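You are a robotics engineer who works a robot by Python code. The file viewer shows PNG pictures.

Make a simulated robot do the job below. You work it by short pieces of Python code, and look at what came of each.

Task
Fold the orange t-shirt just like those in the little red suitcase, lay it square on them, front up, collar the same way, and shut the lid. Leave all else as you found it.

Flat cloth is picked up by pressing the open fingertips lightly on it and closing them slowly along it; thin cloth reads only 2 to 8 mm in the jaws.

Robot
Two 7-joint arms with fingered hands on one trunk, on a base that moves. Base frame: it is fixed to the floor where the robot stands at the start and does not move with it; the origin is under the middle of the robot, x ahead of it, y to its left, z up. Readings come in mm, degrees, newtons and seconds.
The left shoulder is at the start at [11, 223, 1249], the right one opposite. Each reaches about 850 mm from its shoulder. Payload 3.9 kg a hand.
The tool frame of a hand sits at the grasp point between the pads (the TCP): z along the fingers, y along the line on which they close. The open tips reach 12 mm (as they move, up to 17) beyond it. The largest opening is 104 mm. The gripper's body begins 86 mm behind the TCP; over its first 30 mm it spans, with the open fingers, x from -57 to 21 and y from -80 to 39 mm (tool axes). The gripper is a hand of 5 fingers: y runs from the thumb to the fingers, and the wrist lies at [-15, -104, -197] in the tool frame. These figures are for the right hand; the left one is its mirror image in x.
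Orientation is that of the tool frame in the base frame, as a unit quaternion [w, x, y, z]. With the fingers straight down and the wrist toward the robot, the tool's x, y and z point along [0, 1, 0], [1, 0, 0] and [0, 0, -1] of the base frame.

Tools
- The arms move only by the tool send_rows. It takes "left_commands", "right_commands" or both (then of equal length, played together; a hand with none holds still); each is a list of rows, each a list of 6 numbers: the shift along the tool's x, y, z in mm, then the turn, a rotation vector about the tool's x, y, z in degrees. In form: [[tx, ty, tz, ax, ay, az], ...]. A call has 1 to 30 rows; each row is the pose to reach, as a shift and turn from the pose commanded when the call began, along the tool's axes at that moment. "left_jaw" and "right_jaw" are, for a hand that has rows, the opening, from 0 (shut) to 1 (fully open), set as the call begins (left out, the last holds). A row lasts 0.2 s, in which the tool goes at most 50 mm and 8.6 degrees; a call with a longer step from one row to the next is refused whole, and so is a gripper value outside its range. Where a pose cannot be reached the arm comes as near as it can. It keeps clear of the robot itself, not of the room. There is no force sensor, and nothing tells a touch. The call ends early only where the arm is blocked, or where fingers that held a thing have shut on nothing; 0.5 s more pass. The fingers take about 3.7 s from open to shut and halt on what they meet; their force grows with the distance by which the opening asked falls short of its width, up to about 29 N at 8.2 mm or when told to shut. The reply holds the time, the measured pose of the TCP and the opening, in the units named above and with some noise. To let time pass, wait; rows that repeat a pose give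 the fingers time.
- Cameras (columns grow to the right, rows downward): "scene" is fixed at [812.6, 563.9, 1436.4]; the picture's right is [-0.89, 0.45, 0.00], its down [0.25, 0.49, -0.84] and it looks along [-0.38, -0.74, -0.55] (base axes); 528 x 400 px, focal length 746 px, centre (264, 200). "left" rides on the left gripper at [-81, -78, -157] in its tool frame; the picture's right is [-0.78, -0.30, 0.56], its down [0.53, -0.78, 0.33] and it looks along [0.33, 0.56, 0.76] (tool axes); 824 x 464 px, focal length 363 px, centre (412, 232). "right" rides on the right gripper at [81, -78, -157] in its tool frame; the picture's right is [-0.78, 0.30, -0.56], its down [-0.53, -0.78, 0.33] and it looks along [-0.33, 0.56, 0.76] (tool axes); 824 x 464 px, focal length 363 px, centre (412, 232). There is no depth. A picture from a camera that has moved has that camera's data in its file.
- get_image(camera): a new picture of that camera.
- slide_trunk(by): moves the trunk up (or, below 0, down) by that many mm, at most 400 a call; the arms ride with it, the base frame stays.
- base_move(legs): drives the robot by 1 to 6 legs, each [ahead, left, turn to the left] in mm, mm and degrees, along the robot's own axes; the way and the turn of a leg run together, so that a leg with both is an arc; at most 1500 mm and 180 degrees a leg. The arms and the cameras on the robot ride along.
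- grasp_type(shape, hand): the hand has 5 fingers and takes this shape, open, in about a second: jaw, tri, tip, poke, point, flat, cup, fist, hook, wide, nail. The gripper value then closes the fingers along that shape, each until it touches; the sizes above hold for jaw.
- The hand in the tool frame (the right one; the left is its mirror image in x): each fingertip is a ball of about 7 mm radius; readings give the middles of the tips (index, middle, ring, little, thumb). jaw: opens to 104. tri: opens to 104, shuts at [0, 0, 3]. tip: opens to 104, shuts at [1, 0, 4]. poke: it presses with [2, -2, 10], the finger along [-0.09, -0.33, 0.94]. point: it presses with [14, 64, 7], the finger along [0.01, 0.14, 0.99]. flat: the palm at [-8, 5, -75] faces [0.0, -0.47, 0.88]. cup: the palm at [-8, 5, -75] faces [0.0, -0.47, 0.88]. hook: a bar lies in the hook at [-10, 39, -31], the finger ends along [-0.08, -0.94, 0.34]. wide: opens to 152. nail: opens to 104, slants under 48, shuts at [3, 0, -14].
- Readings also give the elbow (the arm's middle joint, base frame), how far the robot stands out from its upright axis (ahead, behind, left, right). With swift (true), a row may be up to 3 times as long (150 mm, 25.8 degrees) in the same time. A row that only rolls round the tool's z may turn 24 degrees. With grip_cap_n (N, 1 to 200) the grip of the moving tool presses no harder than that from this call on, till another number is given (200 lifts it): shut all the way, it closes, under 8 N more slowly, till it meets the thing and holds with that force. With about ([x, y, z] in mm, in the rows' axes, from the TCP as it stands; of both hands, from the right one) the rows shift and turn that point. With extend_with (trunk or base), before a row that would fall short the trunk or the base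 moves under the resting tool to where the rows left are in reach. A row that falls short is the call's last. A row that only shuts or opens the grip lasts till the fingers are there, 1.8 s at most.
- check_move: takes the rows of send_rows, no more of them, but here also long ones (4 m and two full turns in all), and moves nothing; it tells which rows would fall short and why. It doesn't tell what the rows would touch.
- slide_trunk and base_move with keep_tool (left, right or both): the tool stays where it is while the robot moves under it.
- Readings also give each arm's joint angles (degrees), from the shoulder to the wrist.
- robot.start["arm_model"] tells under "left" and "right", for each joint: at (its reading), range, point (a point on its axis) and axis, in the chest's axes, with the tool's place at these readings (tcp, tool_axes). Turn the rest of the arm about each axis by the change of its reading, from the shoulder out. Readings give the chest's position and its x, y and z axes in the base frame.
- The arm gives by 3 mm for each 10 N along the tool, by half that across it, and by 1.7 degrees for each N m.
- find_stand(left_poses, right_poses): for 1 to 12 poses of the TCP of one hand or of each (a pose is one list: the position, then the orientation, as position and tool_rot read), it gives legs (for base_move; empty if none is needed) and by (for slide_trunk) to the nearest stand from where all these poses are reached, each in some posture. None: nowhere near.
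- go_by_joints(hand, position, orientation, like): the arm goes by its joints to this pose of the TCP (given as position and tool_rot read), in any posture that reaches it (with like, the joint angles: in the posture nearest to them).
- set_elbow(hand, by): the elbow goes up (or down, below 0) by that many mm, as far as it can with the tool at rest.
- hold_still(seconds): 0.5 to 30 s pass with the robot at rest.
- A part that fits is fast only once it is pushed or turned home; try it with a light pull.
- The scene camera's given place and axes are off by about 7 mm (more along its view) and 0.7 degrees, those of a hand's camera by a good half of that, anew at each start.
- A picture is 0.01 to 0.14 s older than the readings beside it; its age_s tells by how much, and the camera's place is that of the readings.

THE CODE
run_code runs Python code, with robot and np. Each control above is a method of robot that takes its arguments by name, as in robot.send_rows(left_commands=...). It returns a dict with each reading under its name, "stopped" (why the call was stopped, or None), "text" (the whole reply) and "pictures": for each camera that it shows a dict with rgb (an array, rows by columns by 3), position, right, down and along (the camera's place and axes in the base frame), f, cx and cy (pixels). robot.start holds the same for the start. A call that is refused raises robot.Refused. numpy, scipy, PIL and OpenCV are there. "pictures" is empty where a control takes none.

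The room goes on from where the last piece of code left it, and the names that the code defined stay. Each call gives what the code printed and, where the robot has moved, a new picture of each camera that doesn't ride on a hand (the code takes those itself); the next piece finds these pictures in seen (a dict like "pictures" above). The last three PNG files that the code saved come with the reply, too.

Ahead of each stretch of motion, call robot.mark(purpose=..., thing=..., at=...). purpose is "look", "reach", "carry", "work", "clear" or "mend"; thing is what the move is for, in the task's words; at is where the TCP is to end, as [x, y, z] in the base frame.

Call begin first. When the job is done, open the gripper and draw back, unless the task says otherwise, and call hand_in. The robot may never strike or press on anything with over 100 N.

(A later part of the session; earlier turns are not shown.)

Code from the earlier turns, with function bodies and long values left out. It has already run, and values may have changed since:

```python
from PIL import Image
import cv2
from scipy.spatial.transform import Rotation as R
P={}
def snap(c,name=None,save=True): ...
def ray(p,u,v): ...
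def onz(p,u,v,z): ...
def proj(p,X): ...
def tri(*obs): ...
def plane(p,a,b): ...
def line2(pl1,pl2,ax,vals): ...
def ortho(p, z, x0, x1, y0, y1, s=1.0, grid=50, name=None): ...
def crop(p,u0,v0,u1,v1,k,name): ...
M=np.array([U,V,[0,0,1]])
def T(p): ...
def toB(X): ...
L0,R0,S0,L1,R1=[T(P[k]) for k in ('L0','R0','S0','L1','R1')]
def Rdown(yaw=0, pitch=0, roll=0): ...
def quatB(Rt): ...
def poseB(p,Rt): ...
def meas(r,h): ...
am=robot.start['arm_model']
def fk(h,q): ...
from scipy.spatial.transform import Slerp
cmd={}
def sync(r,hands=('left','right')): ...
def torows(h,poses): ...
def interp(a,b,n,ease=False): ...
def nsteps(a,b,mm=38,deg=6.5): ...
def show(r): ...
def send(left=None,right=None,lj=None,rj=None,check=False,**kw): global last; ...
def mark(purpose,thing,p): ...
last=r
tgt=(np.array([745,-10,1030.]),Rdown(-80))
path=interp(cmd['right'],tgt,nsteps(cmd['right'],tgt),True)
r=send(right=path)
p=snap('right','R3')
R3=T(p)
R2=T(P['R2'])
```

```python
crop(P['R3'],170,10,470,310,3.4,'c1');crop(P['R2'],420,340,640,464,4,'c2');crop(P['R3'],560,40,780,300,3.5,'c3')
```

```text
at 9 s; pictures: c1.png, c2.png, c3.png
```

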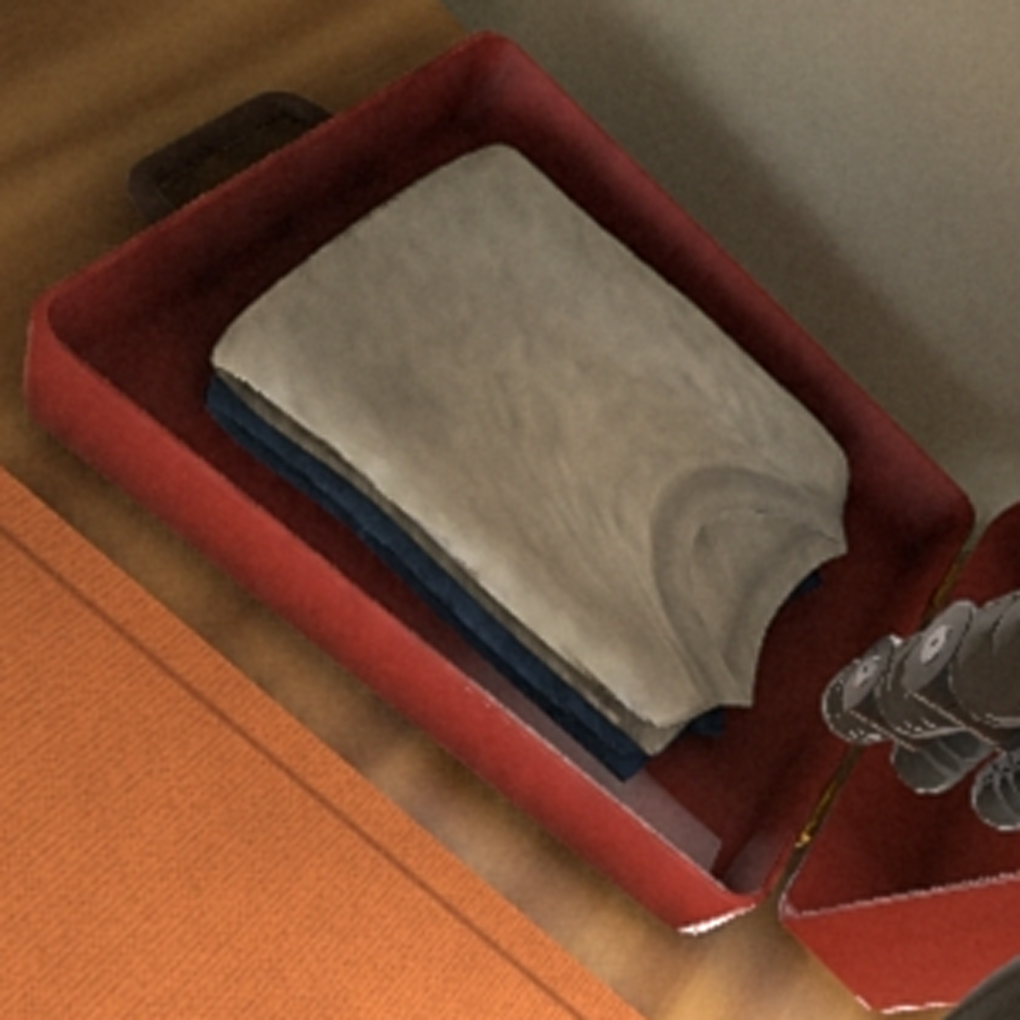

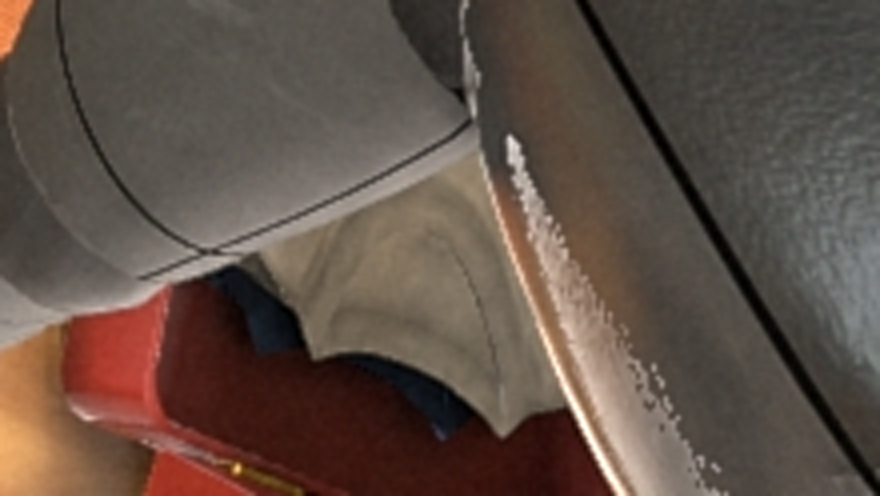

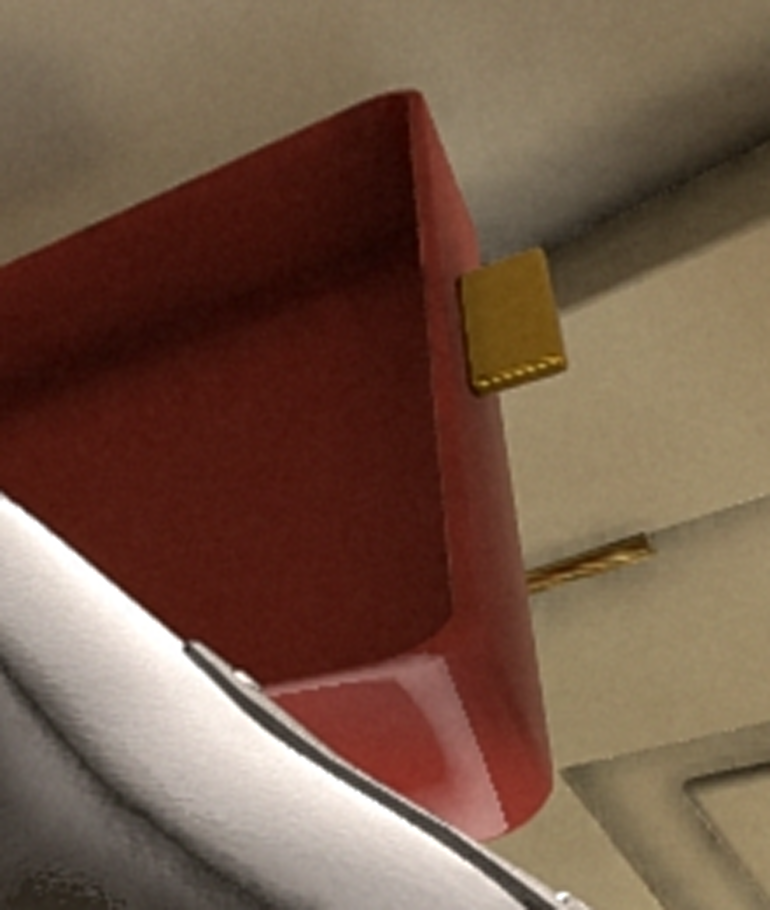

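```python
from scipy.optimize import least_squares
obs={
'flower':dict(L1=(604,76),R1=(285,78),R2=(265.5,225)),
'stem':dict(L0=(391,331),L1=(673,29),R1=(339,120),R2=(331,265),R3=(114,392)),
'nso':dict(L1=(700,242),R1=(109,179),R2=(28,442)),
'nsi':dict(L1=(751.5,154.5),R1=(229,191.5),R2=(192,411)),
'hemN':dict(L0=(551,277),R1=(400,270),R3=(375,325)),
'hemF':dict(L0=(392,192),R1=(455,134),R3=(149,129)),
'colN':dict(L1=(521,170.5),R1=(147.5,11.5),R2=(89,177),L2=(693,258)),
'colF':dict(L1=(491,124.5),R2=(165,112),L2=(629,183)),
'fso':dict(R2=(322,81),L2=(613,41)),
'fsi':dict(R2=(360,141),L2=(714,7),R1=(363,34)),
'bcolL':dict(R2=(498,430),R3=(391,217)),
'bcolR':dict(R2=(545.5,449.5),R3=(419,172)),
'stkFL':dict(R3=(232,115),L0=(414,158),R1=(484,160)),
'rimFL':dict(R3=(182,98),L0=(389,169),R1=(477,135.5)),
'tabTR':dict(R3=(715,111),S0=(133,165)),
'tabTL':dict(R3=(721.5,145),S0=(184,183)),
'lidL':dict(L0=(467,84),S0=(287,261),R3=(686,227)),
}
def corr(p,c):
    q=dict(p);A=np.array([p['right'],p['down'],p['along']]).T
    A2=A@R.from_rotvec(c[3:],degrees=True).as_matrix()
    q['position']=np.array(p['position'])+A@c[:3];q['right'],q['down'],q['along']=A2.T
    return q
TP={k:T(v) for k,v in P.items()}
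names=list(obs)
X0=np.array([tri(*[(TP[k],*uv) for k,uv in obs[n].items()])[0] for n in names])
flat=['flower','stem','nso','nsi','hemN','hemF','colN','colF','fso','fsi']
def res(x):
    C=dict(L=x[:6],R=x[6:12],S=x[12:18]);z=x[18];X=x[19:].reshape(-1,3);o=[]
    for i,n in enumerate(names):
        for k,uv in obs[n].items(): o+=list((proj(corr(TP[k],C[k[0]]),X[i])-uv)/(0.8 if n in flat else 1.5))
        if n in flat:o.append((X[i,2]-z)/0.7)
    for k,s in (('L',1),('R',1),('S',1.8)): o+=list(C[k][:3]/(2.5*s))+list(C[k][3:]/(0.25*s))
    return np.array(o)
sol=least_squares(res,np.r_[np.zeros(18),795,X0.ravel()],loss='soft_l1')
x=sol.x;CAL=dict(L=x[:6],R=x[6:12],S=x[12:18]);print({k:np.round(v,2).tolist() for k,v in CAL.items()},x[18],np.sqrt(np.mean(sol.fun**2)))
cov=np.linalg.inv(sol.jac.T@sol.jac);print('sd z',np.sqrt(cov[18,18]))
for n,X in zip(names,x[19:].reshape(-1,3)):print(n,X,[np.round(proj(corr(TP[k],CAL[k[0]]),X)-uv,1).tolist() for k,uv in obs[n].items()])
def TC(n): return corr(T(P[n]),CAL[n[0]])
```

```text
{'L': [-1.34, -1.11, 10.99, 0.62, -0.1, 0.2], 'R': [1.56, -1.66, 0.31, -0.01, 0.19, 0.28], 'S': [-1.89, 0.69, -0.49, -0.14, -0.3, -0.25]} 784.529864246056 0.7476204578456829
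sd z 2.669964078330746
flower [829.3 183.8 784.6] [[0.3, 0.5], [-0.0, -0.2], [0.3, -0.2]]
stem [827.7  90.  784.6] [[0.4, -0.5], [-0.1, -0.1], [-0.6, -0.4], [-0.4, -0.4], [0.3, -0.1]]
nso [570.6 239.  784.4] [[-0.2, 0.7], [2.1, -1.4], [-0.1, 0.6]]
nsi [626.7 145.8 784.4] [[0.5, -0.0], [0.2, -0.3], [-0.4, -0.3]]
hemN [660.6 -98.1 784.5] [[-1.8, -0.1], [-0.8, 0.7], [0.6, -0.3]]
hemF [ 987.8 -105.9  784.7] [[0.3, -1.2], [0.2, 0.5], [-0.5, 0.5]]
colN [776.8 346.1 784.3] [[-0.3, -0.0], [-0.4, -0.2], [-0.1, 0.0], [0.4, -0.7]]
colF [886.5 344.  784.6] [[-0.4, -0.3], [0.3, 0.3], [-0.1, 0.7]]
fso [1089.   234.2  784.5] [[0.0, -0.2], [0.1, 0.0]]
fsi [1033.4  137.2  784.8] [[-0.3, 0.4], [-0.6, -0.1], [0.2, 0.8]]
bcolL [ 729.6 -217.6  812.2] [[0.0, 0.0], [-0.0, 0.0]]
bcolR [ 734.8 -315.6  813.9] [[-0.0, -0.0], [0.0, -0.0]]
stkFL [ 943.4 -166.5  818.5] [[-0.0, -0.4], [0.8, 1.9], [0.9, -0.2]]
rimFL [ 978.8 -134.5  826.5] [[-0.6, 1.1], [0.5, -0.8], [2.4, -0.4]]
tabTR [ 620.3 -289.6 1134.6] [[0.8, 0.6], [-0.7, 0.7]]
tabTL [ 616.7 -241.2 1133.2] [[-0.0, -0.0], [0.0, -0.0]]
lidL [ 633.1 -138.7 1112.9] [[-0.0, 0.1], [0.4, -0.5], [-0.4, -0.4]]
at 9 s; pictures: none, as the robot has not moved
```

```python
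for n in flat:
    o=[(TP[k],*uv) for k,uv in obs[n].items() if k[0]=='R']
    if len(o)>1: print(n,'R',tri(*o))
    o=[(TP[k],*uv) for k,uv in obs[n].items() if k[0]=='L']
    if len(o)>1: print(n,'L',tri(*o))
ortho(TC('R3'),815,660,1020,-420,-80,2.6,grid=20,name='o1')
ortho(TC('R2'),785,520,1120,-150,400,1.6,name='o2');
ortho(TC('R3'),828,660,1020,-420,-80,2.6,grid=20,name='o3');
```

```text
flower R (array([826.2, 185.7, 781.1]), [array([0.3, 0.1]), array([-0.4, -0.1])])
stem R (array([826.8,  91.6, 779.8]), [array([-0.1, -0.2]), array([-0.8, -1.1]), array([ 3.1, -1.6])])
stem L (array([810.7,  93.6, 797.4]), [array([-0.4, -0.2]), array([0.3, 0.4])])
nso R (array([566.2, 240.9, 777.9]), [array([1.4, 0.4]), array([-2. ,  0.2])])
nsi R (array([623.2, 146.4, 782. ]), [array([0.8, 0.2]), array([-1.1,  0. ])])
hemN R (array([660.7, -97. , 780.5]), [array([-0.7, -0.2]), array([ 0.6, -0.7])])
hemF R (array([ 990.3, -103.9,  778.7]), [array([0.2, 0.1]), array([-0.4,  0.3])])
colN R (array([773.3, 348.1, 780.7]), [array([0.3, 0.2]), array([-0.4, -0.1])])
colN L (array([766.3, 343.6, 787.7]), [array([ 0.3, -0.4]), array([-0.4,  0.5])])
colF L (array([878.1, 341.7, 785.4]), [array([ 0.5, -1. ]), array([-0.8,  1.3])])
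fsi R (array([1029.4,  140.6,  783.7]), [array([-0.7, -0. ]), array([0.6, 0.1])])
at 9 s; pictures: o1.png, o2.png, o3.png
```

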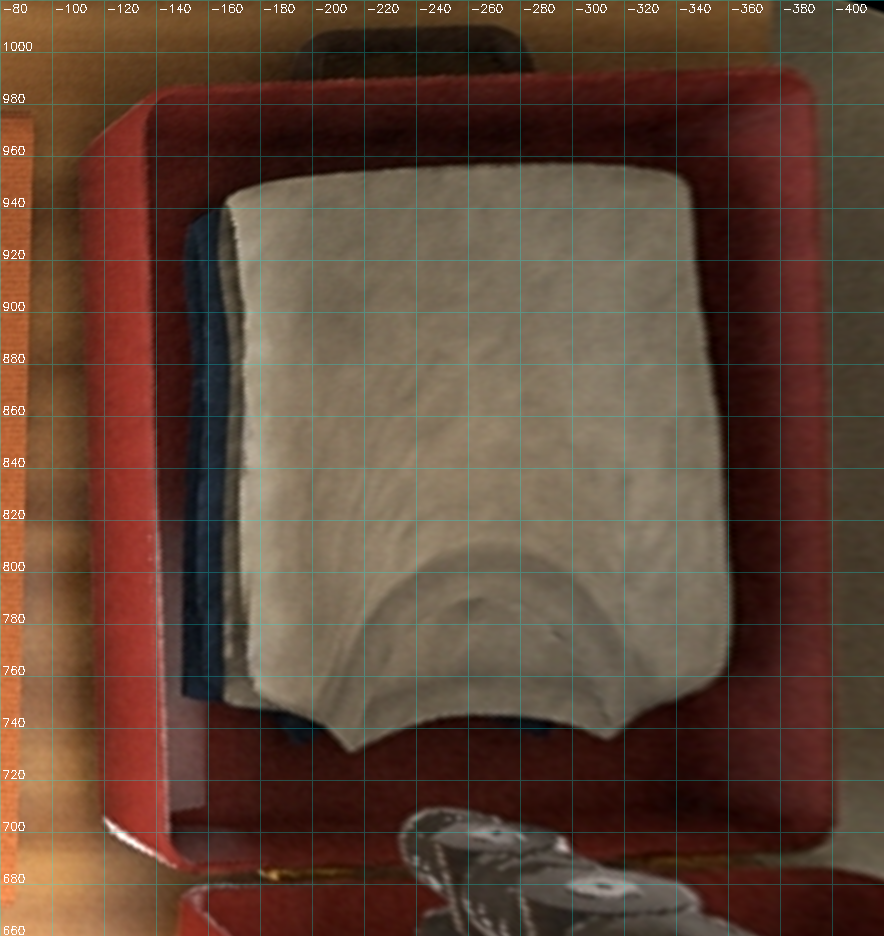

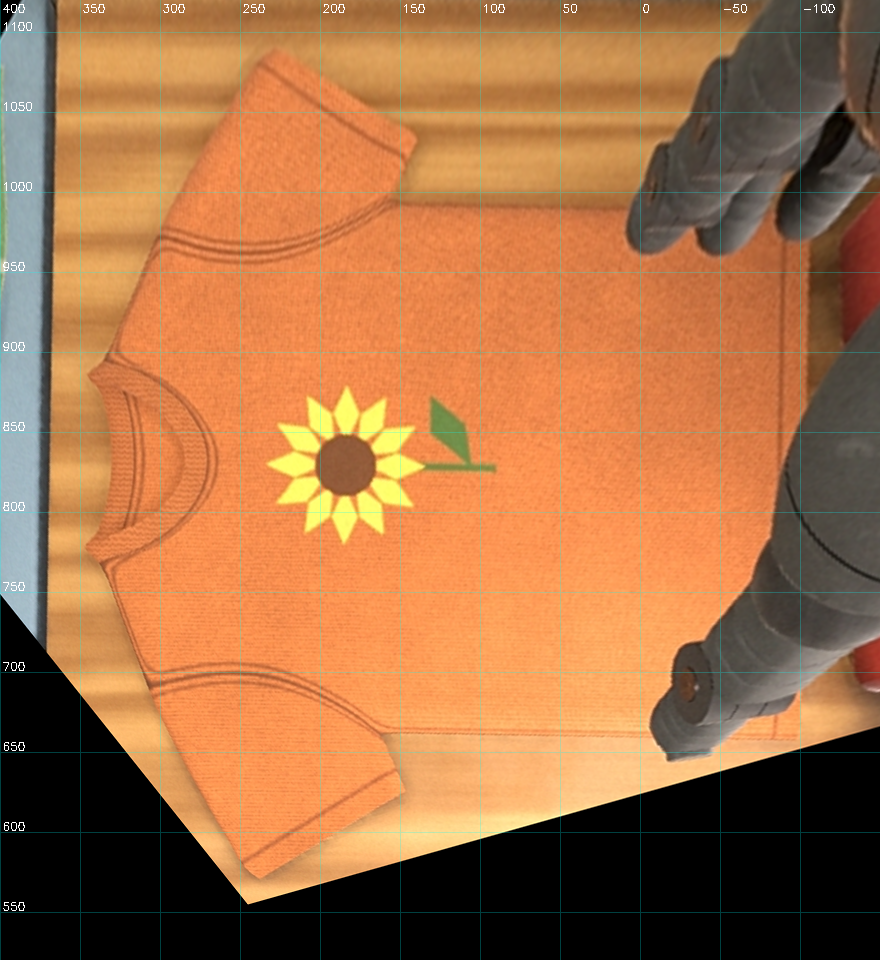

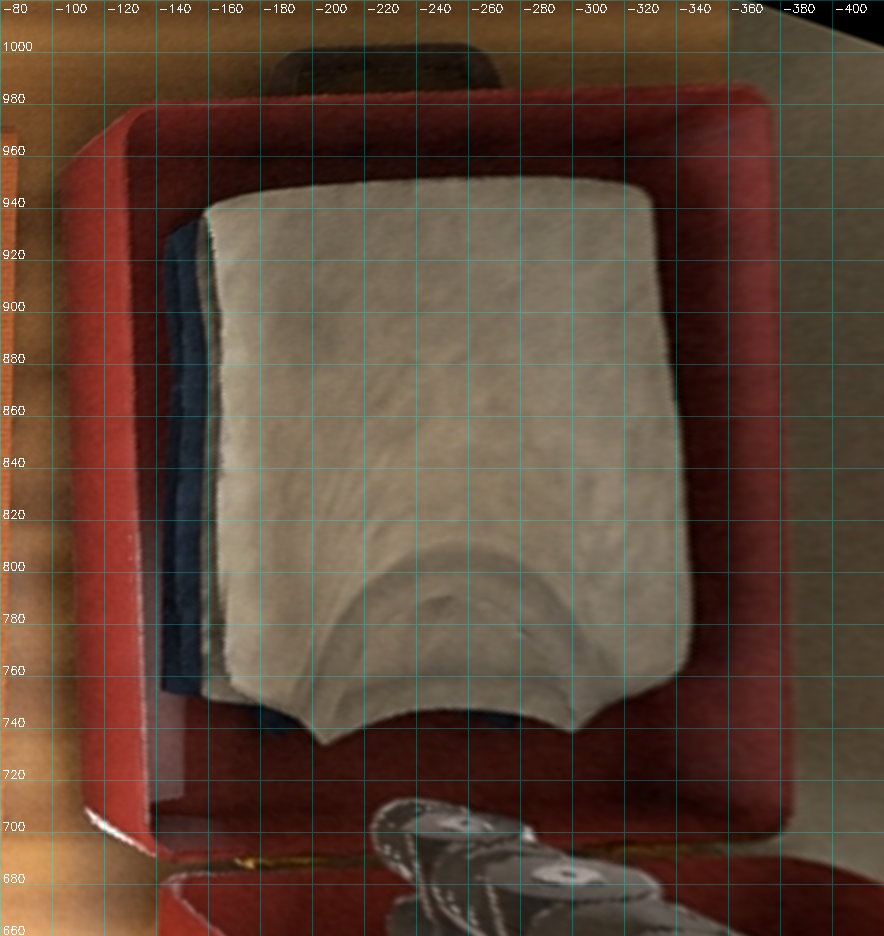

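```python
def chest(r):
    return M@np.array(r['chest position']), M@np.array(r['chest axes']).T
def fkT(h,q,ch):
    p,Rm,pts=fk(h,q);return ch[0]+ch[1]@p,ch[1]@Rm,ch[0]+pts@ch[1].T
CH=chest(last)
for h in ('left','right'):
    p,Rm,pts=fkT(h,last[h+'_joint angles'],CH);print(h,p-meas(last,h)[0],pts[3],pts[1])
# lid box: hinge at (u,z), direction up along lid
ang=np.radians(1.7);eL=np.array([-np.sin(ang),np.cos(ang),0]);eU=np.array([np.cos(ang),np.sin(ang),0])
H0=np.array([689,-262,824.])
def lidaxes(a):
    a=np.radians(a);d=eU*np.cos(a)+np.array([0,0,1])*np.sin(a);n=-eU*np.sin(a)+np.array([0,0,1])*np.cos(a);return d,n
def boxd(Q,lo,hi):
    d=np.maximum(lo-Q,Q-hi);return np.linalg.norm(np.maximum(d,0),axis=-1)+np.minimum(d.max(-1),0)
def lidd(X,a=101):
    d,n=lidaxes(a);Q=np.stack([(X-H0)@d,(X-H0)@eL,(X-H0)@n],-1)
    return np.minimum(boxd(Q,np.array([0,-130,0]),np.array([297,130,52])),boxd(Q,np.array([297,-27,5]),np.array([320,27,12])))
def cased(X):
    Q=np.stack([(X-H0)@eU,(X-H0)@eL,X[...,2]],-1)
    out=boxd(Q,np.array([0,-130,700]),np.array([300,130,826]));inn=boxd(Q,np.array([5,-125,815]),np.array([295,125,2000]))
    return np.maximum(out,-inn)
def tabled(X): return boxd(X,np.array([520,-410,700]),np.array([1130,1200,780]))
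def walld(X): return np.minimum(X[...,1]+415,1125-X[...,0])
def spheres(h,p,Rm,pts):
    s=[];sg=1 if h=='right' else -1
    for t in np.linspace(0,1,6): s.append((*(pts[1]*(1-t)+pts[3]*t),55 if t<1 else 66))
    for t in np.linspace(0,1,9)[1:]: s.append((*(pts[3]*(1-t)+pts[5]*t),46 if t<1 else 52))
    for q,rad in [((-15,-71,-153),42),((-15,-40,-115),40),((-35,-10,-95),24),((0,-10,-95),24),((-38,20,-70),20),((4,20,-70),20),((-42,35,-40),14),((6,35,-35),14),((0,-40,-60),22),((81,-78,-165),32),((40,-75,-160),25)]:
        s.append((*(p+Rm@(np.array(q)*[sg,1,1])),rad))
    return np.array(s)
def clear(h,q,ch,a=101):
    s=spheres(h,*fkT(h,q,ch));X=s[:,:3]
    o={}
    for nm,f in (('lid',lambda X:lidd(X,a)),('case',cased),('tab',tabled),('wall',walld)):
        d=f(X)-s[:,3];o[nm]=(int(d.min()),int(d.argmin()))
    return o
def ik(h,pose,q0,ch,elbow=None,we=0.02,wq=0.02):
    rg=np.array(am[h]['range'],float);q0=np.clip(np.array(q0,float),rg[:,0]+.01,rg[:,1]-.01)
    def f(q):
        p,Rm,pts=fkT(h,q,ch)
        o=[p-pose[0],R.from_matrix(pose[1].T@Rm).as_rotvec(degrees=True)*3,(q-q0)*wq]
        if elbow is not None:o.append((pts[3]-elbow)*we)
        return np.concatenate(o)
    s=least_squares(f,q0,bounds=(rg[:,0],rg[:,1]));return s.x,np.linalg.norm(s.fun[:6])
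def sim(h,poses,q,ch,v=True,a=101):
    for i,po in enumerate(poses):
        q,e=ik(h,po,q,ch)
        if v and (v is True or i%v==0 or i==len(poses)-1):print(i,po[0],'e%.1f'%e,'elb',fkT(h,q,ch)[2][3],q.round(0),clear(h,q,ch,a))
    return q
q=sim('right',path,[42.2,8.6,-23.,113.2,10.9,-114.1,26.9],CH,3)
qR=np.array(last['right_joint angles']);qL=np.array(last['left_joint angles'])
preR=(np.array([734,-50,850.]),Rdown(0,1.5));preL=(np.array([740,288,850.]),Rdown(0,1.5))
q1,e=ik('right',preR,[30,0,0,80,0,-70,0],CH,elbow=np.array([400,-40,950]));print(q1,e,fkT('right',q1,CH)[2][3])
for t in np.linspace(0,1,11):
    q=qR*(1-t)+q1*t;p,_,pts=fkT('right',q,CH);print(p,pts[3],clear('right',q,CH))
sim('left',interp(cmd['left'],preL,8),qL,CH,2)
```

```text
left [-1.5 -1.1  1.8] [ 435.8  673.5 1124.4] [ 227.4  453.5 1250.3]
right [-1.7 -1.5  0.7] [ 517.2 -145.2 1226.8] [ 227.6    7.3 1250.1]
0 [ 705.9  103.  1057.8] e0.0 elb [ 458.3  -32.6 1020.2] [  42.    8.  -23.  113.    8. -114.   29.] {'lid': (102, 5), 'case': (248, 5), 'tab': (181, 5), 'wall': (316, 5)}
3 [ 714.9   76.9 1051.4] e0.0 elb [ 479.2 -107.7 1073.6] [  52.   23.  -41.  110.   20. -115.   61.] {'lid': (40, 5), 'case': (256, 5), 'tab': (230, 5), 'wall': (241, 5)}
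6 [ 726.5   43.6 1043.2] e0.0 elb [ 499.7 -149.2 1154.6] [  69.   32.  -64.  103.   36. -115.   94.] {'lid': (26, 5), 'case': (269, 20), 'tab': (284, 21), 'wall': (199, 5)}
9 [ 737.5   11.7 1035.3] e0.0 elb [ 512.  -150.3 1206.1] [  81.   32.  -80.   93.   49. -115.  116.] {'lid': (54, 5), 'case': (252, 20), 'tab': (276, 21), 'wall': (198, 5)}
12 [ 745.  -10. 1030.] e0.0 elb [ 518.4 -142.9 1227.1] [  86.   31.  -87.   85.   57. -115.  128.] {'lid': (69, 5), 'case': (240, 21), 'tab': (271, 21), 'wall': (206, 5)}
[ 17.    6.5   6.5  95.7   8.7 -74.8  -6. ] 0.04050505636385328 [340.4 -32.  944.5]
[ 742.7  -11.7 1031.7] [ 517.2 -145.2 1226.8] {'lid': (69, 5), 'case': (241, 21), 'tab': (272, 21), 'wall': (203, 5)}
[ 747.    38.9 1015.7] [ 519.  -132.9 1194.4] {'lid': (40, 5), 'case': (240, 20), 'tab': (252, 21), 'wall': (216, 5)}
[ 749.3   81.2 1005.6] [ 516.3 -120.9 1161.3] {'lid': (17, 5), 'case': (245, 20), 'tab': (238, 21), 'wall': (228, 5)}
[751.7 112.6 999.4] [ 509.1 -109.1 1128.2] {'lid': (10, 5), 'case': (254, 20), 'tab': (230, 21), 'wall': (239, 5)}
[755.8 131.3 994.6] [ 497.4  -97.5 1095.6] {'lid': (23, 5), 'case': (261, 20), 'tab': (222, 20), 'wall': (251, 5)}
[761.9 136.1 988.1] [ 481.2  -86.2 1064.1] {'lid': (47, 5), 'case': (250, 5), 'tab': (214, 20), 'wall': (262, 5)}
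[768.7 126.1 976.8] [ 460.7  -75.2 1034.4] {'lid': (70, 7), 'case': (245, 5), 'tab': (195, 5), 'wall': (273, 5)}
[773.8 101.4 958.1] [ 436.   -64.3 1007. ] {'lid': (78, 8), 'case': (221, 20), 'tab': (176, 5), 'wall': (284, 5)}
[773.   62.6 930.3] [407.5 -53.5 982.5] {'lid': (75, 10), 'case': (179, 20), 'tab': (165, 5), 'wall': (295, 5)}
[761.5  11.3 893.7] [375.5 -42.7 961.5] {'lid': (55, 13), 'case': (124, 20), 'tab': (134, 20), 'wall': (306, 5)}
[734. -50. 850.] [340.4 -32.  944.5] {'lid': (16, 13), 'case': (60, 20), 'tab': (91, 21), 'wall': (298, 13)}
0 [ 741.7  484.9 1067.4] e0.0 elb [ 435.6  662.5 1106.7] [ 52.  41. -33. 106.  43. -94.  35.] {'lid': (519, 23), 'case': (641, 23), 'tab': (271, 5), 'wall': (334, 20)}
2 [ 741.2  428.7 1005.2] e0.0 elb [ 436.8  633.6 1073.1] [ 47.  35. -39. 106.  33. -90.  41.] {'lid': (453, 23), 'case': (558, 23), 'tab': (238, 5), 'wall': (335, 20)}
4 [740.7 372.4 943.2] e0.0 elb [ 436.8  597.3 1042.6] [ 43.  28. -46. 102.  23. -85.  46.] {'lid': (394, 23), 'case': (476, 23), 'tab': (184, 21), 'wall': (335, 21)}
6 [740.2 316.1 881. ] e0.0 elb [ 435.1  554.6 1017.3] [ 40.  21. -51.  95.  14. -79.  50.] {'lid': (336, 23), 'case': (396, 23), 'tab': (122, 21), 'wall': (336, 21)}
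7 [740. 288. 850.] e0.0 elb [ 433.9  530.8 1007.3] [ 38.  16. -54.  89.  10. -76.  53.] {'lid': (308, 23), 'case': (356, 23), 'tab': (91, 21), 'wall': (336, 21)}
at 9 s; pictures: none, as the robot has not moved
```

```python
def minclear(h,qs,ch,a=101):
    cs=[clear(h,q,ch,a) for q in qs];return {k:min(c[k] for c in cs) for k in cs[0]}
def simq(h,poses,q,ch):
    qs=[];es=[]
    for po in poses:
        q,e=ik(h,po,q,ch);qs.append(q);es.append(e)
    return qs,max(es)
preR=(np.array([734,-45,850.]),Rdown(0,1.5))
for el in ([400,-40,950],[400,40,950],[400,90,950],[400,130,980]):
    q1,e=ik('right',preR,[30,0,0,80,0,-70,0],CH,elbow=np.array(el),we=0.1)
    print(el,q1,fkT('right',q1,CH)[2][3],minclear('right',[qR*(1-t)+q1*t for t in np.linspace(0,1,21)],CH))
def bez(a,c,b,n):
    sl=Slerp([0,1],R.from_matrix([a[1],b[1]]));o=[]
    for i in range(1,n+1):
        t=i/n;o.append(((1-t)**2*np.asarray(a[0])+2*t*(1-t)*np.asarray(c,float)+t*t*np.asarray(b[0]),sl(t).as_matrix()))
    return o
for c in ([740,-25,940],[700,150,1000],[760,200,950],[660,150,950]):
    qs,e=simq('right',bez(cmd['right'],c,preR,14),qR,CH);print(c,e,qs[-1],fkT('right',qs[-1],CH)[2][3],minclear('right',qs,CH))
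```

```text
[400, -40, 950] [ 17.1   6.8   5.4  95.6   8.6 -75.   -4.8] [341.1 -33.  944.9] {'lid': (10, 5), 'case': (63, 20), 'tab': (91, 21), 'wall': (203, 5)}
[400, 40, 950] [ 20.8  -9.1  21.7  95.7  -1.6 -76.  -23. ] [359.3  51.8 952.8] {'lid': (14, 5), 'case': (63, 20), 'tab': (91, 21), 'wall': (203, 5)}
[400, 90, 950] [ 24.5 -16.6  30.7  95.8  -6.7 -75.2 -32.3] [373.6  91.2 968.4] {'lid': (19, 5), 'case': (63, 20), 'tab': (91, 21), 'wall': (203, 5)}
[400, 130, 980] [ 29.3 -23.   40.   95.9 -11.4 -73.8 -40.9] [389.8 123.6 989.6] {'lid': (21, 13), 'case': (63, 20), 'tab': (91, 21), 'wall': (203, 5)}
[740, -25, 940] 0.0023688580033541986 [  73.6   53.3 -104.9   95.9   33.9  -43.2   73.5] [ 428.4 -243.8 1184.5] {'lid': (-17, 10), 'case': (63, 20), 'tab': (91, 21), 'wall': (105, 5)}
[700, 150, 1000] 0.0038339251343851607 [  74.9   53.1 -106.8   95.9   33.9  -42.7   74.5] [ 430.5 -243.1 1188.3] {'lid': (-18, 10), 'case': (63, 20), 'tab': (91, 21), 'wall': (105, 5)}
[760, 200, 950] 0.003631230936666222 [  75.8   52.9 -108.    95.9   33.8  -42.4   75.3] [ 431.9 -242.5 1190.9] {'lid': (-19, 10), 'case': (63, 20), 'tab': (91, 21), 'wall': (106, 5)}
[660, 150, 950] 0.0044220164681052065 [  76.3   52.8 -108.8   95.9   33.8  -42.2   75.7] [ 432.8 -242.2 1192.5] {'lid': (-19, 10), 'case': (63, 20), 'tab': (91, 21), 'wall': (106, 5)}
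at 9 s; pictures: none, as the robot has not moved
```

```python
for via in ([700,60,910],[690,90,920],[660,90,930]):
  for el in ([380,20,950],[380,70,950]):
    v_=(np.array(via,float),Rdown(0,1.5))
    q1,e=ik('right',v_,[30,0,0,80,0,-70,0],CH,elbow=np.array(el),we=0.1)
    qq=[qR*(1-t)+q1*t for t in np.linspace(0,1,21)]
    qs,e=simq('right',interp(v_,preR,6),q1,CH)
    print(via,q1,fkT('right',q1,CH)[2][3],minclear('right',qq,CH)['lid'],'max v',max(fkT('right',q,CH)[0][1] for q in qq).round(),'then',fkT('right',qs[-1],CH)[2][3],minclear('right',qs,CH)['lid'])
```

```text
[700, 60, 910] [ 16.5  -1.   -6.2 110.2  -3.3 -88.4   5.4] [338.2  15.4 941.3] (11, 5) max v 183.0 then [338.7 -41.3 945.2] (21, 13)
[700, 60, 910] [ 16.1 -11.    1.6 110.2  -9.5 -87.2  -5.3] [334.6  69.4 946.2] (13, 5) max v 212.0 then [346.2   5.9 944.1] (21, 13)
[690, 90, 920] [ 17.    0.2 -12.8 112.3  -4.6 -91.2  11.9] [340.9  11.1 942.2] (11, 5) max v 187.0 then [337.  -61.1 948.4] (21, 13)
[690, 90, 920] [ 15.5  -9.6  -5.5 112.3 -11.  -89.8   1.3] [331.6  64.1 944.1] (13, 5) max v 216.0 then [342.4 -14.5 943.5] (21, 13)
[660, 90, 930] [ 14.1   1.1 -14.2 119.2  -4.9 -95.2  12.9] [325.    5.9 936.7] (10, 5) max v 188.0 then [336.8 -64.1 949. ] (21, 13)
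[660, 90, 930] [ 12.2  -8.9  -7.3 119.2 -11.3 -93.7   1.9] [314.2  61.  938.2] (12, 5) max v 219.0 then [341.8 -18.1 943.5] (21, 13)
at 9 s; pictures: none, as the robot has not moved
```

```python
for a_,yaw in (([680,100,990],-45),([690,120,990],-30),([650,90,990],-45),([700,80,1000],-55)):
    A=(np.array(a_,float),Rdown(yaw))
    qs,e=simq('right',interp(cmd['right'],A,6),qR,CH);qa=qs[-1]
    v_=(np.array([715,30,890.]),Rdown(0,1.5))
    q1,e2=ik('right',v_,[30,0,0,80,0,-70,0],CH,elbow=np.array([380,60,950]),we=0.1)
    qq=[qa*(1-t)+q1*t for t in np.linspace(0,1,21)]
    print(a_,yaw,round(e,1),fkT('right',qa,CH)[2][3],minclear('right',qs,CH)['lid'],'joint',q1,minclear('right',qq,CH)['lid'],'max v',max(fkT('right',q,CH)[0][1] for q in qq).round())
```

```text
[680, 100, 990] -45 0.0 [ 522.6 -130.2 1208.3] (50, 5) joint [ 17.2 -10.2   7.4 105.6  -6.8 -83.   -9.8] (14, 5) max v 254.0
[690, 120, 990] -30 0.0 [ 521.4 -134.3 1214.1] (56, 5) joint [ 17.2 -10.2   7.4 105.6  -6.8 -83.   -9.8] (15, 5) max v 262.0
[650, 90, 990] -45 0.0 [ 514.8 -145.  1205.7] (52, 5) joint [ 17.2 -10.2   7.4 105.6  -6.8 -83.   -9.8] (11, 5) max v 247.0
[700, 80, 1000] -55 0.0 [ 524.3 -127.6 1212. ] (53, 5) joint [ 17.2 -10.2   7.4 105.6  -6.8 -83.   -9.8] (16, 5) max v 244.0
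at 9 s; pictures: none, as the robot has not moved
```

```python
rng=np.random.default_rng(0);out=[]
for i in range(260):
    via=np.array([rng.uniform(560,760),rng.uniform(-30,130),rng.uniform(850,960)])
    v_=(via,Rdown(rng.uniform(-30,30),1.5))
    q1,e=ik('right',v_,[30,0,0,80,0,-70,0],CH,elbow=np.array([380,rng.uniform(-60,160),950]),we=0.1)
    if e>1: continue
    qq=[qR*(1-t)+q1*t for t in np.linspace(0,1,15)]
    out.append((minclear('right',qq,CH)['lid'],via,q1,fkT('right',q1,CH)[2][3]))
out.sort(key=lambda o:-o[0][0])
for o in out[:6]:print(o)
# swivel at fixed pose
for a_,yaw in (([720,150,930],0),([760,150,930],0),([740,100,900],0),([720,180,930],10),([620,150,930],0)):
    A=(np.array(a_,float),Rdown(yaw))
    qs,e=simq('right',interp(cmd['right'],A,10),qR,CH);q=qs[-1];qq=[]
    el0=fkT('right',q,CH)[2][3]
    for k in range(14):
        el=fkT('right',q,CH)[2][3]
        q,e=ik('right',A,q,CH,elbow=el+[0,8,-35],we=0.1);qq.append(q)
    print(a_,el0,minclear('right',qs,CH)['lid'],'swivel',fkT('right',q,CH)[2][3],minclear('right',qq,CH)['lid'])
```

```text
((25, 5), array([756.4, 105. , 896.7]), array([ 29.6, -22.7,  19.4,  91.6,  -3.1, -84.7, -44.4]), array([393.4, 127.6, 993.8]))
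((25, 5), array([751.7,  84.6, 957.9]), array([ 29.5, -23. ,  11.4, 101.5, -17.7, -87.9, -18.5]), array([392.9, 131.8, 995.5]))
((25, 5), array([656.6,  -0.8, 956.9]), array([  27.8,  -22.6,   31.6,  119. ,   -2.5, -107.7,  -54.4]), array([384.4, 123.9, 986.4]))
((24, 5), array([731.7,  44.7, 941.3]), array([ 26.5, -23. ,  16.6, 106. , -17. , -87.3, -22.4]), array([379.3, 130.2, 986.4]))
((24, 5), array([688.4,  -2.4, 940.6]), array([ 26.3, -22.8,  27.8, 114.1,  -8.2, -95.9, -41.6]), array([377.7, 125.7, 983.4]))
((23, 5), array([742.6,  67.1, 930.2]), array([ 26. , -22.5,  13.4, 102.3, -16.8, -84.6, -19.2]), array([377.3, 128.6, 984.5]))
[720, 150, 930] [ 514.3 -142.5 1195.1] (43, 5) swivel [385.9  23.8 963.1] (21, 5)
[760, 150, 930] [ 521.4 -128.1 1195.1] (39, 5) swivel [408.2  41.6 978.3] (13, 5)
[740, 100, 900] [ 496.8 -169.2 1186.6] (34, 7) swivel [378.    4.5 958.5] (24, 7)
[720, 180, 930] [ 520.3 -130.8 1196. ] (41, 5) swivel [390.1  31.7 966. ] (15, 5)
[620, 150, 930] [ 502.7 -161.2 1190.1] (47, 5) swivel [334.4 -21.5 941.2] (35, 5)
at 9 s; pictures: none, as the robot has not moved
```

```python
for a_,yaw in (([600,120,920],0),([560,120,920],0),([600,60,920],0),([620,100,880],0)):
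    A=(np.array(a_,float),Rdown(yaw,1.5))
    qs,e=simq('right',interp(cmd['right'],A,12),qR,CH);q=qs[-1];qq=[]
    el0=fkT('right',q,CH)[2][3]
    v_=(np.array([690,40,880.]),Rdown(0,1.5))
    q1,e2=ik('right',v_,[30,0,0,80,0,-70,0],CH,elbow=np.array([360,50,950]),we=0.1)
    jj=minclear('right',[q*(1-t)+q1*t for t in np.linspace(0,1,21)],CH)['lid']
    for k in range(14):
        el=fkT('right',q,CH)[2][3]
        q,e=ik('right',A,q,CH,elbow=el+[0,8,-35],we=0.1);qq.append(q)
    print(a_,el0,minclear('right',qs,CH)['lid'],'swivel',fkT('right',q,CH)[2][3],minclear('right',qq,CH)['lid'],'joint',jj,q1)
```

```text
[600, 120, 920] [ 482.6 -189.3 1186.7] (60, 5) swivel [304.  -55.2 937.2] (55, 5) joint (21, 5) [ 12.   -8.2   3.2 109.8  -5.9 -82.8  -5.9]
[560, 120, 920] [ 481.2 -189.1 1181. ] (57, 5) swivel [284.9 -77.7 938.4] (55, 5) joint (23, 5) [ 12.   -8.2   3.2 109.8  -5.9 -82.8  -5.9]
[600, 60, 920] [ 434.2 -241.6 1195.3] (68, 5) swivel [277.3 -77.  936.9] (85, 9) joint (45, 5) [ 12.   -8.2   3.2 109.8  -5.9 -82.8  -5.9]
[620, 100, 880] [ 471.5 -198.6 1174. ] (57, 7) swivel [287.7 -67.  936.2] (62, 8) joint (30, 5) [ 12.   -8.2   3.2 109.8  -5.9 -82.8  -5.9]
at 9 s; pictures: none, as the robot has not moved
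```

```python
A=(np.array([600,60,920.]),Rdown(0,1.5));AL=(np.array([742,400,965.]),Rdown(0,1.5))
pr=interp(cmd['right'],A,13,True);pl=interp(cmd['left'],AL,13,True)
qs,e=simq('right',pr,qR,CH);print(e,minclear('right',qs,CH))
mark('reach','orange t-shirt',[734,-45,850])
r=send(left=pl,right=pr,lj=0.45,rj=0.45)
print(r['left_fingertips'],r['right_fingertips'])
qR=np.array(r['right_joint angles']);CH=chest(r)
v_=(np.array([695,25,880.]),Rdown(0,1.5))
q1,e2=ik('right',v_,[30,0,0,80,0,-70,0],CH,elbow=np.array([360,35,950]),we=0.1)
jj=minclear('right',[qR*(1-t)+q1*t for t in np.linspace(0,1,21)],CH);print(q1,jj)
if jj['lid'][0]>32 and not r['stopped']:
    pb=poseB(*v_)
    r=robot.go_by_joints(hand='right',position=pb[:3],orientation=pb[3:],like=[float(x) for x in q1]);last=r;cmd['right']=v_;show(r)
snap('left','L4');snap('right','R4');
```

```text
0.0015630046594707493 {'lid': (68, 5), 'case': (191, 20), 'tab': (161, 21), 'wall': (107, 5)}
t 12.4 stopped None base [220.1 231.9] 0.1 chest [ 188.5  230.7 1249.6]
  left [741.4 399.7 965.9] open 45.5 err [-0.6 -0.3  0.9] 0.3 elbow [ 432.2  616.9 1052. ] q [ 43.3  32.  -42.5 105.2  26.2 -86.2  43.8]
  right [599.3  58.2 920.5] open 46.0 err [-0.7 -1.8  0.5] 0.1 elbow [ 439.  -239.9 1211. ] q [  81.7   52.3 -111.2  131.6   26.4  -73.2   95.9]
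[[-5.8, 30.0, 4.3], [10.1, 29.7, 3.9], [27.1, 30.7, -0.3], [42.2, 33.3, -12.0], [0.4, -31.0, 3.3]] [[5.9, 29.6, 4.6], [-10.9, 31.2, 3.5], [-28.2, 30.6, -0.2], [-42.0, 32.4, -12.2], [0.1, -31.8, 3.3]]
[ 13.   -5.8   4.  108.7  -3.5 -82.9  -5.8] {'lid': (39, 5), 'case': (134, 20), 'tab': (121, 21), 'wall': (107, 5)}
t 15.9 stopped None base [220.1 231.9] 0.1 chest [ 188.2  231.3 1249.1]
  left [741.4 399.9 966.3] open 45.5 err [-0.6 -0.1  1.3] 0.3 elbow [ 433.1  616.4 1052. ] q [ 43.4  31.9 -42.5 105.2  26.2 -86.3  43.8]
  right [694.8  25.  879.8] open 46.0 err [-0.2  0.  -0.2] 0.2 elbow [318.7 -38.6 938. ] q [ 13.    8.6  -7.1 109.4   4.7 -82.6   9.7]
at 16 s; pictures: scene, L4.png, R4.png
```

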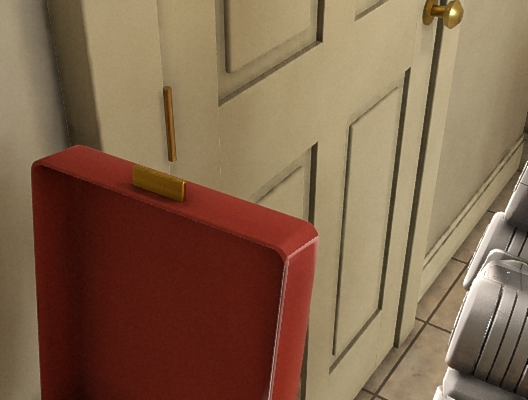

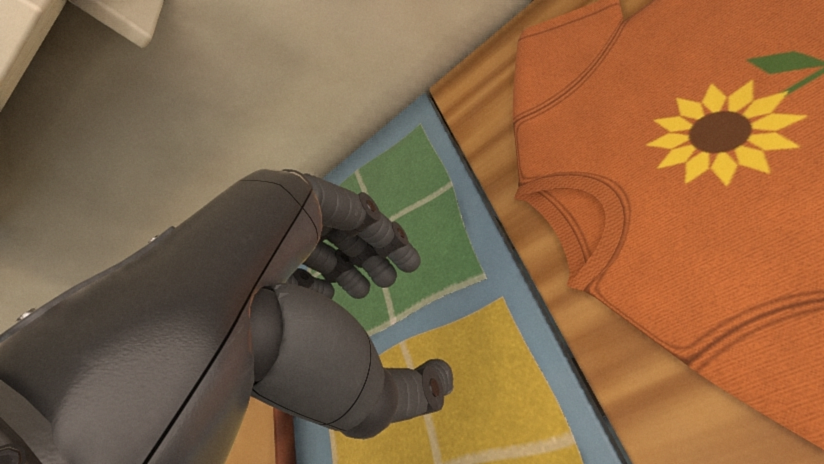

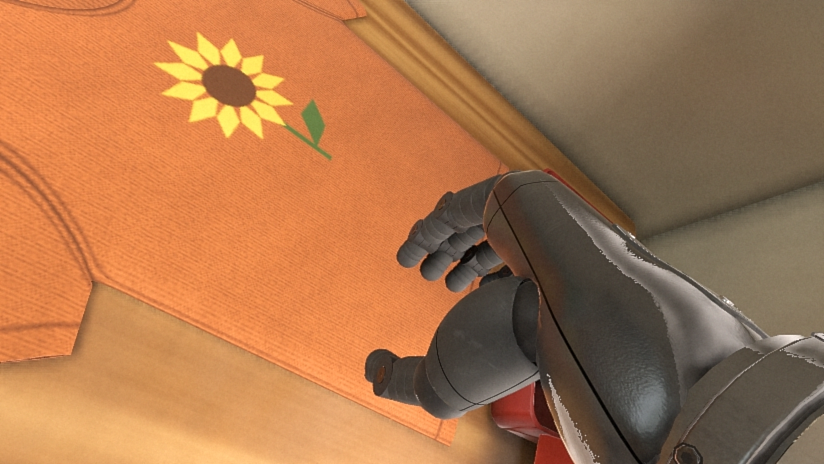

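```python
def fcen(p,u,v,rad):
    im=p['rgb'].astype(float);m=(im[...,0]<150)&(im[...,1]<110)
    m2=np.zeros_like(m);m2[max(0,v-rad):v+rad,u-rad:u+rad]=m[max(0,v-rad):v+rad,u-rad:u+rad]
    ys,xs=np.nonzero(m2);return xs.mean(),ys.mean()
obs['flower'].update(R4=(229,85.5),L4=(720,131.5))
obs['stem'].update(R4=(331,158))
obs['nsi'].update(R4=(72,354))
obs['hemN'].update(R4=(452,445))
obs['colN'].update(L4=(571,288));obs['colF'].update(L4=(517,195))
obs['fsi'].update(R4=(367,16))
obs['fso'].update(L4=(520,32))
def bundle():
    global CAL,XP,zs
    TP={k:T(v) for k,v in P.items()};names=list(obs)
    X0=np.array([tri(*[(TP[k],*uv) for k,uv in obs[n].items()])[0] for n in names])
    def res(x):
        C=dict(L=x[:6],R=x[6:12],S=x[12:18]);z=x[18];X=x[19:].reshape(-1,3);o=[]
        for i,n in enumerate(names):
            for k,uv in obs[n].items(): o+=list((proj(corr(TP[k],C[k[0]]),X[i])-uv)/(0.8 if n in flat else 1.5))
            if n in flat:o.append((X[i,2]-z)/0.7)
        for k,s in (('L',1),('R',1),('S',1.8)): o+=list(C[k][:3]/(np.array([2.5,2.5,6])*s))+list(C[k][3:]/(0.3*s))
        return np.array(o)
    sol=least_squares(res,np.r_[np.zeros(18),785,X0.ravel()],loss='soft_l1')
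    x=sol.x;CAL=dict(L=x[:6],R=x[6:12],S=x[12:18]);zs=x[18];print({k:np.round(v,2).tolist() for k,v in CAL.items()},x[18],np.sqrt(np.mean(sol.fun**2)))
    print('sd z',np.sqrt(np.linalg.inv(sol.jac.T@sol.jac)[18,18]))
    XP=dict(zip(names,x[19:].reshape(-1,3)))
    for n,X in XP.items():print(n,X,max(np.abs(proj(corr(TP[k],CAL[k[0]]),X)-uv).max() for k,uv in obs[n].items()).round(1))
bundle()
for nm,h in (('L4','left'),('R4','right')):
    p,Rt=meas(last,h);tips=p+np.array(last[h+'_fingertips'])@Rt.T
    im=P[nm]['rgb'].copy()
    for cam,col in ((T(P[nm]),(255,0,0)),(TC(nm),(0,255,0))):
        for X in tips:
            uv=proj(cam,X);rad=7*363/((X-cam['position'])@cam['along'])
            cv2.circle(im,tuple(int(round(c*16)) for c in uv),int(rad*16),col,1,cv2.LINE_AA,4)
    Image.fromarray(cv2.resize(im[200:420,300:520],None,fx=3.5,fy=3.5,interpolation=cv2.INTER_CUBIC)).save(nm+'t.png')
```

```text
{'L': [-0.55, -0.33, 14.47, 0.69, 0.04, 0.2], 'R': [0.3, -1.8, 3.23, -0.12, 0.19, 0.33], 'S': [-1.56, 1.42, -2.73, -0.3, -0.36, -0.26]} 781.813106905383 0.7421304663446779
sd z 2.805752257425324
flower [830.  183.2 781.7] 0.5
stem [828.   89.1 781.8] 0.5
nso [571.4 238.9 781.7] 1.7
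nsi [627.1 145.7 781.7] 0.5
hemN [659.4 -99.7 782. ] 2.0
hemF [ 987.4 -106.8  781.9] 1.1
colN [777.4 345.8 781.3] 1.4
colF [887.4 343.1 781.9] 0.9
fso [1089.7  232.8  781.8] 2.5
fsi [1033.6  136.7  782.1] 0.6
bcolL [ 729.6 -217.4  809.9] 0.2
bcolR [ 734.6 -314.9  811.7] 0.1
stkFL [ 943.  -167.3  815.7] 2.0
rimFL [ 978.5 -135.5  823.7] 2.6
tabTR [ 619.6 -291.5 1131.1] 0.6
tabTL [ 616.3 -242.3 1130. ] 0.1
lidL [ 633.6 -138.6 1110.1] 0.3
at 16 s; pictures: L4t.png, R4t.png
```

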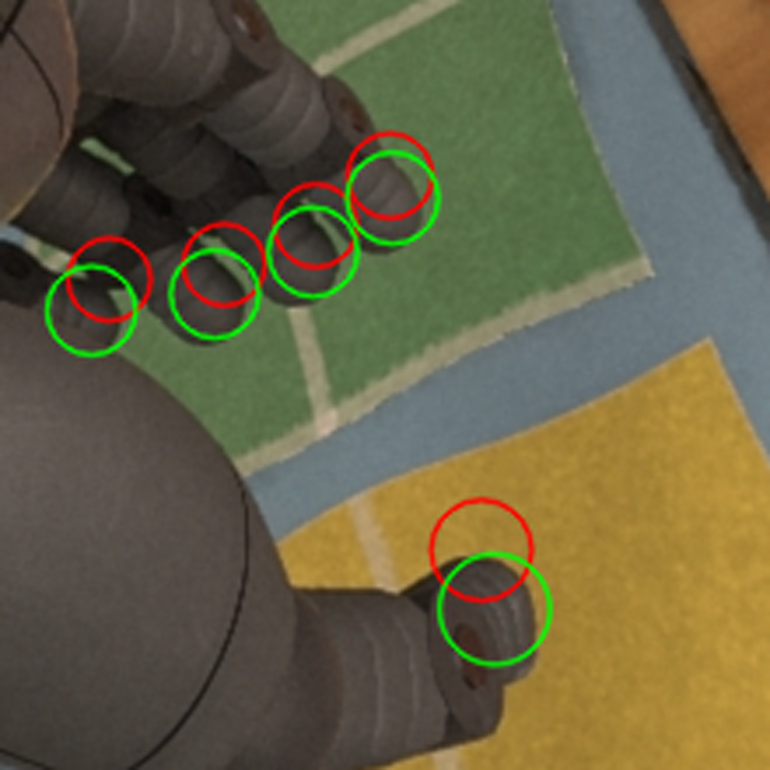

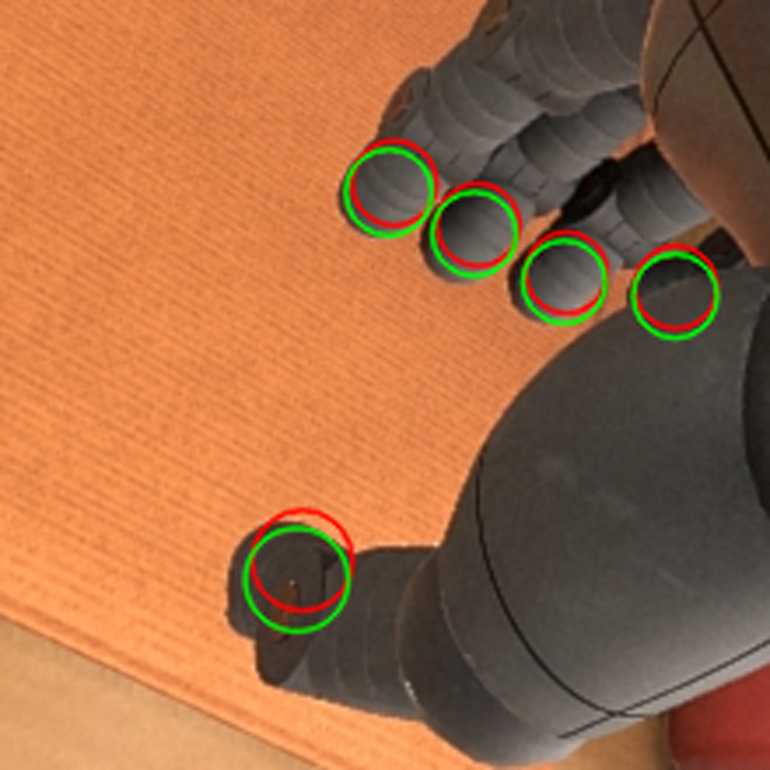

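```python
Rg=Rdown(-1,1.0)
gR=(np.array([735,-48,794.]),Rg);gL=(np.array([742,288,794.]),Rg)
def approach(a,b,n,h=45,tail=(12,4,0)):
    top=(b[0]+[0,0,tail[0]+12],b[1])
    o=bez(a,b[0]+[0,0,max(h,(a[0][2]-b[0][2])*0.55)],top,n)
    return o+[(b[0]+[0,0,t],b[1]) for t in tail]
pr=approach(cmd['right'],gR,7);pl=approach(cmd['left'],gL,7)
qs,e=simq('right',pr,last['right_joint angles'],CH);print(e,minclear('right',qs,CH))
mark('reach','orange t-shirt',gR[0])
r=send(left=pl,right=pr)
print(r['left_fingertips'],r['right_fingertips'])
snap('left','L5');snap('right','R5');
```

```text
0.0010127543185804823 {'lid': (20, 13), 'case': (25, 20), 'tab': (35, 21), 'wall': (280, 5)}
t 19.1 stopped None base [220.1 231.9] 0.1 chest [ 188.4  230.3 1248.4]
  left [741.9 287.6 795. ] open 45.5 err [-0.1 -0.4  1. ] 0.3 elbow [423.4 523.4 995. ] q [ 36.   15.  -55.6  81.5   7.1 -67.5  53. ]
  right [735.3 -47.6 793.8] open 46.1 err [ 0.3  0.4 -0.2] 0.2 elbow [326.2 -79.  948. ] q [ 14.9  15.7  -5.2  88.3  13.1 -63.8   6.2]
[[-5.8, 30.0, 4.3], [10.1, 29.7, 3.9], [27.1, 30.7, -0.3], [42.2, 33.3, -12.0], [0.4, -31.0, 3.3]] [[5.9, 29.6, 4.6], [-10.9, 31.2, 3.5], [-28.2, 30.6, -0.2], [-42.0, 32.4, -12.2], [0.1, -31.8, 3.3]]
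at 19 s; pictures: scene, L5.png, R5.png
```

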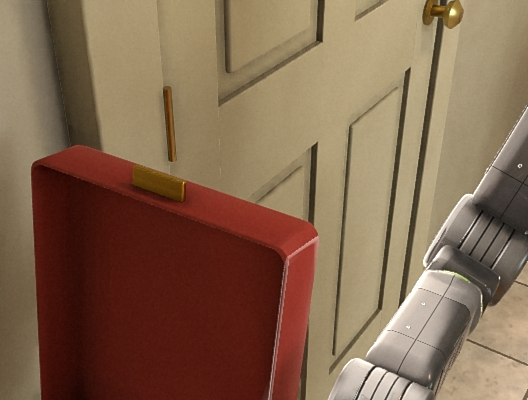

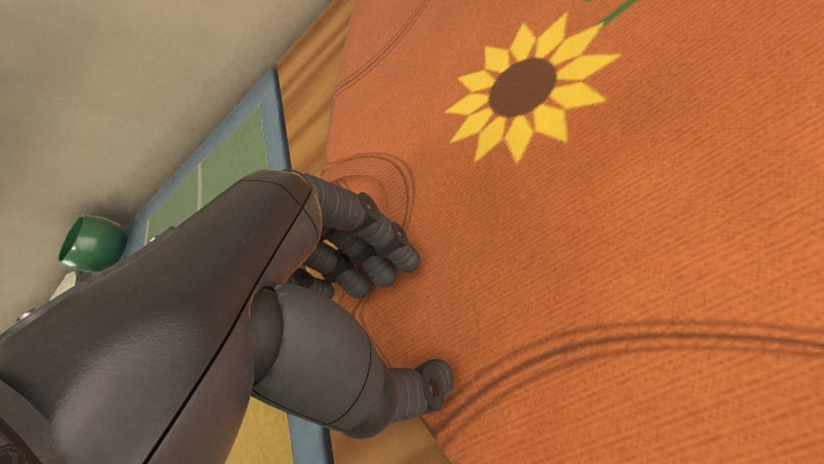

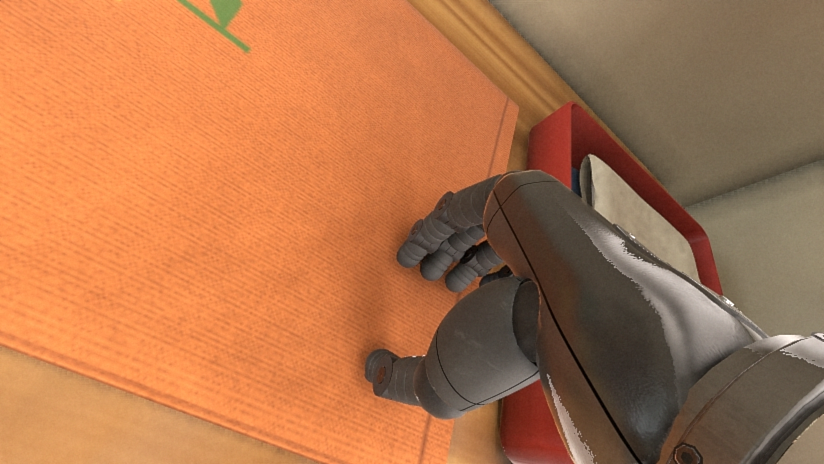

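```python
obs['flower'].update(L5=(522.5,87.5));obs['stem'].update(R5=(248.5,50.5));obs['hemF'].update(R5=(519,106))
bundle()
ortho(TC('R5'),zs,620,1020,-200,200,2,grid=20,name='o1');ortho(TC('L5'),zs,620,1020,0,400,2,grid=20,name='o2');
```

```text
{'L': [-0.01, -1.35, 14.3, 0.63, -0.04, 0.27], 'R': [-0.02, -2.59, 2.88, -0.16, 0.23, 0.27], 'S': [-1.8, 1.25, -2.74, -0.28, -0.42, -0.28]} 781.9249154650744 0.7484338199672186
sd z 2.735877938247369
flower [830.  183.6 781.9] 0.8
stem [828.4  89.1 781.7] 0.5
nso [571.5 239.1 781.8] 1.7
nsi [627.3 146.  782. ] 0.6
hemN [659.7 -99.8 782.1] 2.0
hemF [ 987.7 -107.3  782. ] 1.2
colN [777.5 345.8 781.5] 1.0
colF [887.6 343.1 782. ] 1.2
fso [1089.7  232.9  781.9] 2.7
fsi [1033.7  137.1  782.3] 0.6
bcolL [ 729.9 -217.6  810.4] 0.2
bcolR [ 734.9 -315.1  812.3] 0.0
stkFL [ 943.3 -167.3  816. ] 2.1
rimFL [ 978.7 -135.4  824. ] 2.7
tabTR [ 620.1 -292.1 1131.6] 0.7
tabTL [ 616.8 -243.  1130.5] 0.1
lidL [ 633.7 -139.4 1110.3] 0.4
at 19 s; pictures: o1.png, o2.png
```

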